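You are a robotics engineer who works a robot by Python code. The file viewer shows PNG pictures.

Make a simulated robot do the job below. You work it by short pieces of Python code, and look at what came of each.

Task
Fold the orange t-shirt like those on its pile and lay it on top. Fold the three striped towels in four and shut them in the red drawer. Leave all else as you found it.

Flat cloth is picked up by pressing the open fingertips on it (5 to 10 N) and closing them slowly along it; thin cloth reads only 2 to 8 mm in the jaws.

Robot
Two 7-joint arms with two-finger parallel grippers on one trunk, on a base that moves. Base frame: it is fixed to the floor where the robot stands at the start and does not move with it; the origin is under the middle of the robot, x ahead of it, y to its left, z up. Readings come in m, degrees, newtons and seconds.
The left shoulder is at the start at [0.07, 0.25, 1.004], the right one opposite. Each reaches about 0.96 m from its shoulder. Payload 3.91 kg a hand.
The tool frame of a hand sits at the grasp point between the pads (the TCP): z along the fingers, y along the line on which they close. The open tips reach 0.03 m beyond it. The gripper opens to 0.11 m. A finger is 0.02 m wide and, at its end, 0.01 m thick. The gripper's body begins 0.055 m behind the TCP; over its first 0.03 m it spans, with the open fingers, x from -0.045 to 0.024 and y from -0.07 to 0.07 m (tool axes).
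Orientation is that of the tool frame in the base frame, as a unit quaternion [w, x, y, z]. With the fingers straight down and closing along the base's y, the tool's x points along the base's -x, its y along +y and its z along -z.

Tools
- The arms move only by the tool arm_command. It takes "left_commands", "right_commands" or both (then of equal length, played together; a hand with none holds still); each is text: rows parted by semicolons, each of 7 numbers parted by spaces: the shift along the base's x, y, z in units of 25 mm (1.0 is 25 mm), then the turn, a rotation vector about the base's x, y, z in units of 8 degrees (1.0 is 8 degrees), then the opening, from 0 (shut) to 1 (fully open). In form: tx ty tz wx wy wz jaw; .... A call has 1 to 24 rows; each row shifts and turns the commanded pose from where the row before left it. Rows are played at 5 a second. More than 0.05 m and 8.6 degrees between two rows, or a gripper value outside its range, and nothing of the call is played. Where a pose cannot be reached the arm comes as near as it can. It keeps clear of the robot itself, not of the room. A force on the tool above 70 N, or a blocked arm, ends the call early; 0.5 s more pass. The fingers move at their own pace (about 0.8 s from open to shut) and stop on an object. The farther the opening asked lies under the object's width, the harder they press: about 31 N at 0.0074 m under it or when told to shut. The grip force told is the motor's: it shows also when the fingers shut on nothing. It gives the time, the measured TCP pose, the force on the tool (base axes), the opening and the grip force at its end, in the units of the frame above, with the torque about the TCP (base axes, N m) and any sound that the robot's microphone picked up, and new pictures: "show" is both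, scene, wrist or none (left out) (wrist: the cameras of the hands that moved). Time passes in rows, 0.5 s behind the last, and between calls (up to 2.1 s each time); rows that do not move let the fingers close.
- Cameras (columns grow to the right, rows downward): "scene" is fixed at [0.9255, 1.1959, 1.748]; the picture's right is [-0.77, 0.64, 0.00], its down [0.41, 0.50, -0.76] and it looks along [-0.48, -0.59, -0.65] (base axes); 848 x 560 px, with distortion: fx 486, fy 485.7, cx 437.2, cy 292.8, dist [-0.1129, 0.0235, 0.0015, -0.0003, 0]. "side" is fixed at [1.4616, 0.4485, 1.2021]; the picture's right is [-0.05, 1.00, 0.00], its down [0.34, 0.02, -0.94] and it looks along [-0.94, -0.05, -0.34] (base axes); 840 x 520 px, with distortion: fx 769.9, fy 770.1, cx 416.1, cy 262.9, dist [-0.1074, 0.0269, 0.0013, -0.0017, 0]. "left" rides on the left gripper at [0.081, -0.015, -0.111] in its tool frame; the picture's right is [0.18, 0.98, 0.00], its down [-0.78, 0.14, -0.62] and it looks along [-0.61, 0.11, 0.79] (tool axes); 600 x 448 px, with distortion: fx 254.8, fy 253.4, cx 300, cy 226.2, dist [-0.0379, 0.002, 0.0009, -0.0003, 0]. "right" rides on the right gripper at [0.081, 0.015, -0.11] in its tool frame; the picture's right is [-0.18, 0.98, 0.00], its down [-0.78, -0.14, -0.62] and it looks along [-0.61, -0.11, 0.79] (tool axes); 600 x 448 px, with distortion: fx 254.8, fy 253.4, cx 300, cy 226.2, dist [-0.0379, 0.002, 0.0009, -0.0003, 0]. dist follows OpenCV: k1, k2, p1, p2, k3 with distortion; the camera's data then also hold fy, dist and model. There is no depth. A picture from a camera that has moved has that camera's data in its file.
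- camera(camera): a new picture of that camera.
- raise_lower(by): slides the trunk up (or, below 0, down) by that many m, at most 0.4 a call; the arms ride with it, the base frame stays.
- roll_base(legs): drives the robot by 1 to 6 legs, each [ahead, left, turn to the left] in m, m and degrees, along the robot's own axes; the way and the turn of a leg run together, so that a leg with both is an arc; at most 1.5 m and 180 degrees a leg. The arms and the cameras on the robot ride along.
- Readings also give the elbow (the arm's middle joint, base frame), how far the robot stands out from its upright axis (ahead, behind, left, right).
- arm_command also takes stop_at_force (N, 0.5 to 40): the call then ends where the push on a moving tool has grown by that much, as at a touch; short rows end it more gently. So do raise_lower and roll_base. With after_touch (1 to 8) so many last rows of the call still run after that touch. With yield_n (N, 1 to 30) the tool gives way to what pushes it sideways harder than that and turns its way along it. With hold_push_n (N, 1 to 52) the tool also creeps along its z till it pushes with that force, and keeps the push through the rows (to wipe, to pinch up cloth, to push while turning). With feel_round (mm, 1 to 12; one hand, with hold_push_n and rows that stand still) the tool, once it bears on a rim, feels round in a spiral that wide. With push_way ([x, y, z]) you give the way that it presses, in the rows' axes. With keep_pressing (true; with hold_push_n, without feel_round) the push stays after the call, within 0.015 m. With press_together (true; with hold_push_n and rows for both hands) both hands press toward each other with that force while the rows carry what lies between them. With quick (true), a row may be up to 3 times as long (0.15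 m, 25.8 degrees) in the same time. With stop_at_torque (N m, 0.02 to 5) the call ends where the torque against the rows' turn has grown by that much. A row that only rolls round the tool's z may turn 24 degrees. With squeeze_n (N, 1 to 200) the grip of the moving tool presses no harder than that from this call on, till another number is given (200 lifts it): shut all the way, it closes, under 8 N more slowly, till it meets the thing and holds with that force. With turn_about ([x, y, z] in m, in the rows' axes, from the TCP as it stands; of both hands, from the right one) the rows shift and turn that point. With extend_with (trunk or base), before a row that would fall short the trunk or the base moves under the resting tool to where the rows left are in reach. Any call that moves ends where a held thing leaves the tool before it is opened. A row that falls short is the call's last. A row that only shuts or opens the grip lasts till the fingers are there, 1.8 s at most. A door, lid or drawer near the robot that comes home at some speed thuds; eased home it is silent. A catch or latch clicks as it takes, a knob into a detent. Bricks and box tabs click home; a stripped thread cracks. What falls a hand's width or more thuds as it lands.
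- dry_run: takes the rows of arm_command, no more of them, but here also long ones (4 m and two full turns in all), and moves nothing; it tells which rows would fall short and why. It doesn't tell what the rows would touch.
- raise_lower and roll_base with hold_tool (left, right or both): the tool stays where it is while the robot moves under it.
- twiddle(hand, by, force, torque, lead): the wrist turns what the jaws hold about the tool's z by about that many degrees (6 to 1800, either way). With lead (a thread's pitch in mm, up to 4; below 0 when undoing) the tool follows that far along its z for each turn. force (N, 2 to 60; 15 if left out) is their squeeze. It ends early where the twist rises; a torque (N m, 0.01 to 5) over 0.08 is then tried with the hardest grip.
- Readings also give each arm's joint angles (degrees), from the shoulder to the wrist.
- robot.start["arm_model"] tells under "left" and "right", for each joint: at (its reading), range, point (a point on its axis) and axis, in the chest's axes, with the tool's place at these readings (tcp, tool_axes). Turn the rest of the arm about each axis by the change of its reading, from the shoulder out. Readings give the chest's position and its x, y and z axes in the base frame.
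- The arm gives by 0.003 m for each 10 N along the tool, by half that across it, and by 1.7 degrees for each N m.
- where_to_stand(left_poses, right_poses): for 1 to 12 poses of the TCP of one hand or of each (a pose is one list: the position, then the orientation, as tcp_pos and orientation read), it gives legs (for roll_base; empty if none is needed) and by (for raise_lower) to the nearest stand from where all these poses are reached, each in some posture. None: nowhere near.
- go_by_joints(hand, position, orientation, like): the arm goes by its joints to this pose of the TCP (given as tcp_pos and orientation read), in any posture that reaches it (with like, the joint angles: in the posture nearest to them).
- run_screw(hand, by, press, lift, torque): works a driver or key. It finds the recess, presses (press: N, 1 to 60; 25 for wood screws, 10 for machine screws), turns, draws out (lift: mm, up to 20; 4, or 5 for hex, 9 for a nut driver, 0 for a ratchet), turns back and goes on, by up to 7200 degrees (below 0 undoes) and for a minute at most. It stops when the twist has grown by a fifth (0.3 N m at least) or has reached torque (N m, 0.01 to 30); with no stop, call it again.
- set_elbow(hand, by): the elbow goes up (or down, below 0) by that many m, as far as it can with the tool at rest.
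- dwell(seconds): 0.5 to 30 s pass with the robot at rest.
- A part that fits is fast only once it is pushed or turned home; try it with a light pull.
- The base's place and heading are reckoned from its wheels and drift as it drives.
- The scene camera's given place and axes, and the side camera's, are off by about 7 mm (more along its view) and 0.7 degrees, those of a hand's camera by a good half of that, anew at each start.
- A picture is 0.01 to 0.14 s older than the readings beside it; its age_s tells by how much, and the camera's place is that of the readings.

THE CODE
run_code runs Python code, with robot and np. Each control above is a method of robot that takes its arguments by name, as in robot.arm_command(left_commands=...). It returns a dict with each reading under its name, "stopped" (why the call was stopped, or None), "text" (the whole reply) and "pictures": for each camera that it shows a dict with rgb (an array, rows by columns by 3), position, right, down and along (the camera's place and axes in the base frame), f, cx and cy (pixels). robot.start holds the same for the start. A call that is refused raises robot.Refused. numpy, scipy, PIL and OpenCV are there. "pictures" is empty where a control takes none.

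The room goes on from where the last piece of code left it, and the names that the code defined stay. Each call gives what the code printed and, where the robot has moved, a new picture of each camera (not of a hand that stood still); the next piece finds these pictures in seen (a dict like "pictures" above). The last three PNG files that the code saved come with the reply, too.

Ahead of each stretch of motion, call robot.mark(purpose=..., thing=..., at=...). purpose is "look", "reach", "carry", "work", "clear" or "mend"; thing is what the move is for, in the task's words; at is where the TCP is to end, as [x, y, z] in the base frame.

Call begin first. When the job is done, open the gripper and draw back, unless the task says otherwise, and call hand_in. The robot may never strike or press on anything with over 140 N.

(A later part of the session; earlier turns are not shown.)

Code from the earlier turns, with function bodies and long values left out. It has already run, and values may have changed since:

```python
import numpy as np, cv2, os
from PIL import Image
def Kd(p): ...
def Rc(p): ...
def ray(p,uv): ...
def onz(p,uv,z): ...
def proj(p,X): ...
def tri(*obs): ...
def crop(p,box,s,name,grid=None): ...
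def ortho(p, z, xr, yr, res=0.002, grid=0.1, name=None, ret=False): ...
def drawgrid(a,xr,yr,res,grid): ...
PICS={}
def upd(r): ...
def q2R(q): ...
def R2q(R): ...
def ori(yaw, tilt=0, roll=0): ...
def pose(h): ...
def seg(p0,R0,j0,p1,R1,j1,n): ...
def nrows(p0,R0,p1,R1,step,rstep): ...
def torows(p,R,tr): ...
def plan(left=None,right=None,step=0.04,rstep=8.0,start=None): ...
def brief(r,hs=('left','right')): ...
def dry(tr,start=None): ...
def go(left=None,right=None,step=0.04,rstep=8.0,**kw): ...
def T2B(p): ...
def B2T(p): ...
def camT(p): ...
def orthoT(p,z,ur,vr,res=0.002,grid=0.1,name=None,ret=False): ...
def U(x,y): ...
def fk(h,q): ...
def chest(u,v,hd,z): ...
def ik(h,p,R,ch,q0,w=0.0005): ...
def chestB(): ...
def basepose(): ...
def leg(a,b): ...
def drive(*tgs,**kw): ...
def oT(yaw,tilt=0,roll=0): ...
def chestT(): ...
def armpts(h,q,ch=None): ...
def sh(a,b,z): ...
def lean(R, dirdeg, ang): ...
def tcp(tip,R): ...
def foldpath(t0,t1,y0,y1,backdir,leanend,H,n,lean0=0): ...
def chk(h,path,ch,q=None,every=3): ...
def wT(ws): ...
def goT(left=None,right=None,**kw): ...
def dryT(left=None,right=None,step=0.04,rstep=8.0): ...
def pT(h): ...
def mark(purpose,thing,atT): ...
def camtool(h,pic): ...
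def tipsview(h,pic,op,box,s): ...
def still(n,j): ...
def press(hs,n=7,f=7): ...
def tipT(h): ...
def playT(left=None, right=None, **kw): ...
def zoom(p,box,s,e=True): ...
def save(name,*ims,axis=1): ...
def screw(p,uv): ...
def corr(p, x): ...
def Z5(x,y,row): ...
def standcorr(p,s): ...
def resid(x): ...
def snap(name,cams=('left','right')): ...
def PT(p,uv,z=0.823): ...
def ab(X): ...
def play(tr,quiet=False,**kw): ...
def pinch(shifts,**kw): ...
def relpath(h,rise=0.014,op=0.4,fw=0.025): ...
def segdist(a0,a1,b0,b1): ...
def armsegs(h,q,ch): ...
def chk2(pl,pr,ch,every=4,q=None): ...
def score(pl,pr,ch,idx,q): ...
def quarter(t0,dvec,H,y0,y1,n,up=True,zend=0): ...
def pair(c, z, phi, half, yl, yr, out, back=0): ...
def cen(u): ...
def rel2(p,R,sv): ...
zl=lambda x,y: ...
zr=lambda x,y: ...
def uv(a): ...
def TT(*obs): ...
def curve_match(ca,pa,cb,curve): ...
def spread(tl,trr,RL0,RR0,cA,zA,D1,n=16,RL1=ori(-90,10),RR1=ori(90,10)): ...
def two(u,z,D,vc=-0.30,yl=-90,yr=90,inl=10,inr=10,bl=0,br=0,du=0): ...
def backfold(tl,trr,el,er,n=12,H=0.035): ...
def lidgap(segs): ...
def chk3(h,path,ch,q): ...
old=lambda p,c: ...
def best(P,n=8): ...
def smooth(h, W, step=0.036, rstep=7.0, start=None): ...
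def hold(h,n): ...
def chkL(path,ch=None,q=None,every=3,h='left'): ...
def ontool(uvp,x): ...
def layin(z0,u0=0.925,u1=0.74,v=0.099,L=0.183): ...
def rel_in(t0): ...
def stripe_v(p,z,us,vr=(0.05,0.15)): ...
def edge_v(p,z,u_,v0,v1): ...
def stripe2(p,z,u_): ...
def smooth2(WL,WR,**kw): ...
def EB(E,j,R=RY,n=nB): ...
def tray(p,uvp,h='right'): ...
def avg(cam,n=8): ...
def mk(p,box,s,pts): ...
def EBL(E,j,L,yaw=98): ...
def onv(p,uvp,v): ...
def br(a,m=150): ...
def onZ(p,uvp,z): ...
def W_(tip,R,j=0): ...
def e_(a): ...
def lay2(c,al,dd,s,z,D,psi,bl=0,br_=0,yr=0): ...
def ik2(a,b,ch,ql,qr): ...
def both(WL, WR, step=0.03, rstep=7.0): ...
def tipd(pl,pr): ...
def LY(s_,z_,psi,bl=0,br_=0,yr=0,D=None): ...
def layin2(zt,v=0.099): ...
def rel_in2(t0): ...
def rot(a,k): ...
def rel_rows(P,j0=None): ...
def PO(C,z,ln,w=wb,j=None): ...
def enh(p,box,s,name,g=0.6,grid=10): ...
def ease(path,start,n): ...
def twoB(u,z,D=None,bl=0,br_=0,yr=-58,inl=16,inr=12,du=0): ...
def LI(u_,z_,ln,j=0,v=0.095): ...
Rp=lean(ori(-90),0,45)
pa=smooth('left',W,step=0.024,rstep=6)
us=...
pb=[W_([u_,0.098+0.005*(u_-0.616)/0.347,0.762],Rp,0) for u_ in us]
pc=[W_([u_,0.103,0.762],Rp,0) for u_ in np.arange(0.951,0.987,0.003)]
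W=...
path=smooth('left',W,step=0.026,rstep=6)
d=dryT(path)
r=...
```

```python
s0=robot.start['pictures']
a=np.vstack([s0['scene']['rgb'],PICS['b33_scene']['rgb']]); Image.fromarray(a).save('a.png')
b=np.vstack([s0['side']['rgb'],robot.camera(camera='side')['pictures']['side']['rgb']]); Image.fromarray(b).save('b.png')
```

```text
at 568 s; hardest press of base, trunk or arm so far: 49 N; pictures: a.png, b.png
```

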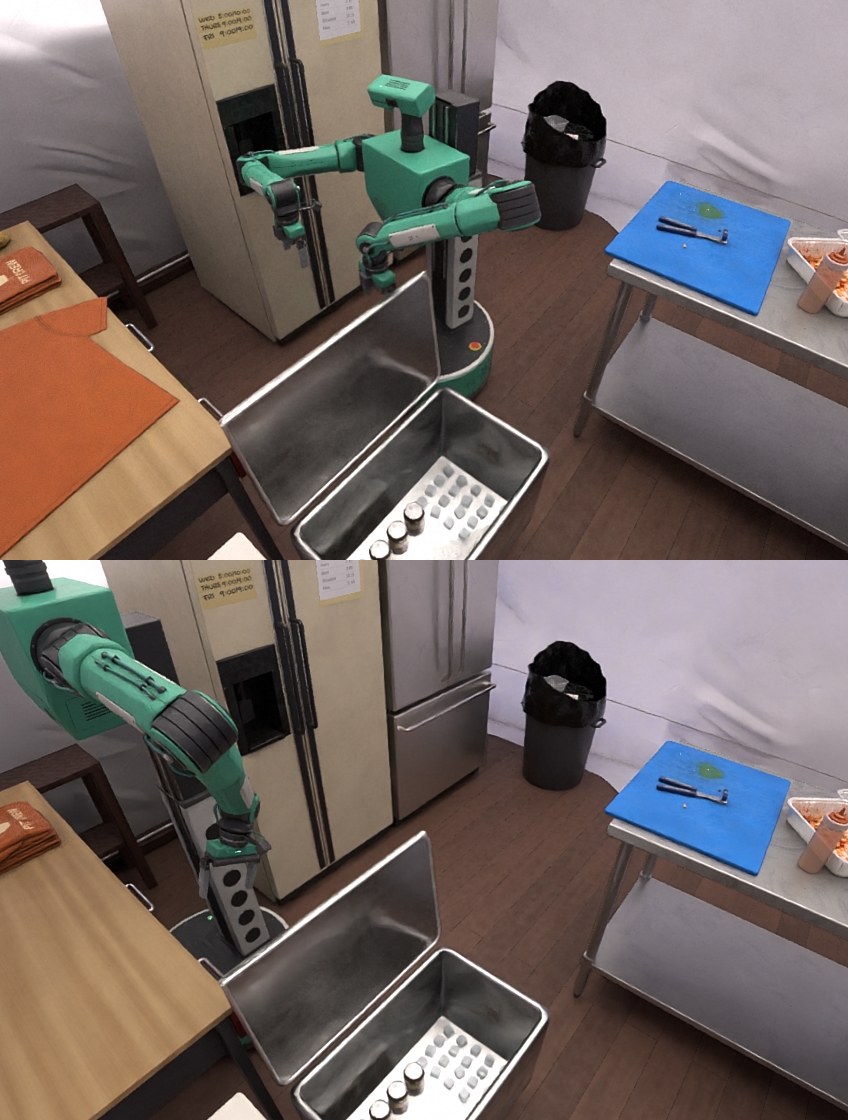

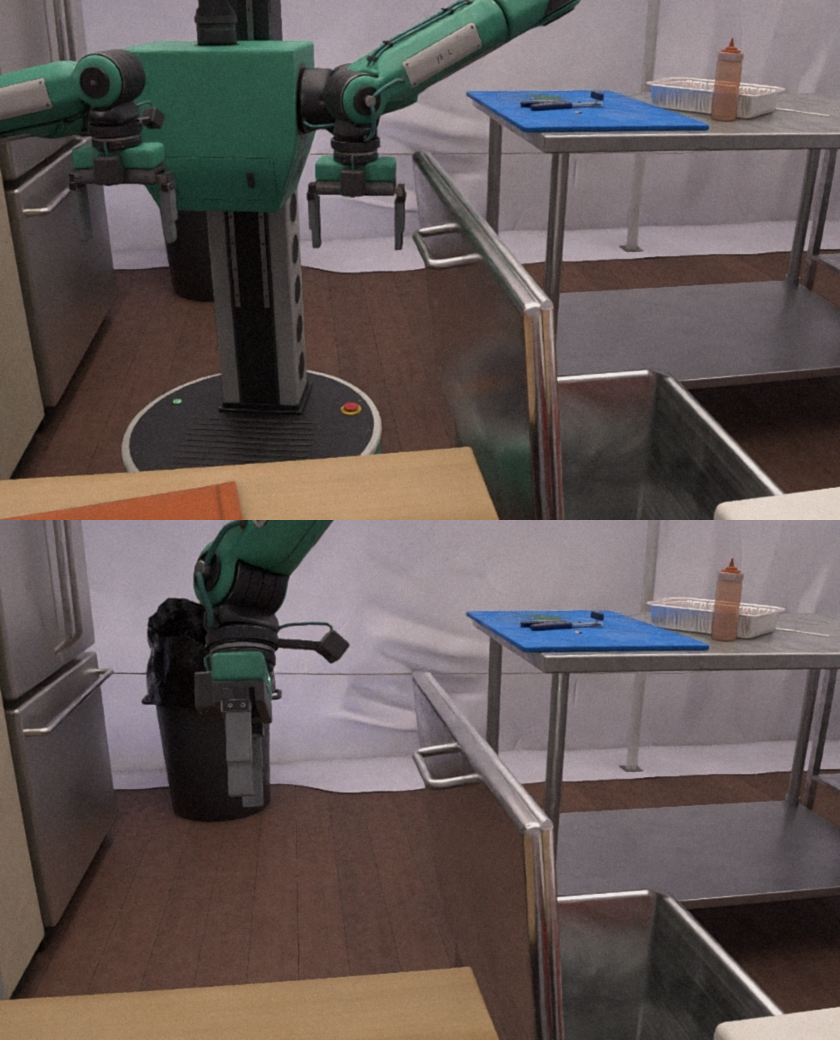

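Request:
hand_in()

```text
Handed in.
```

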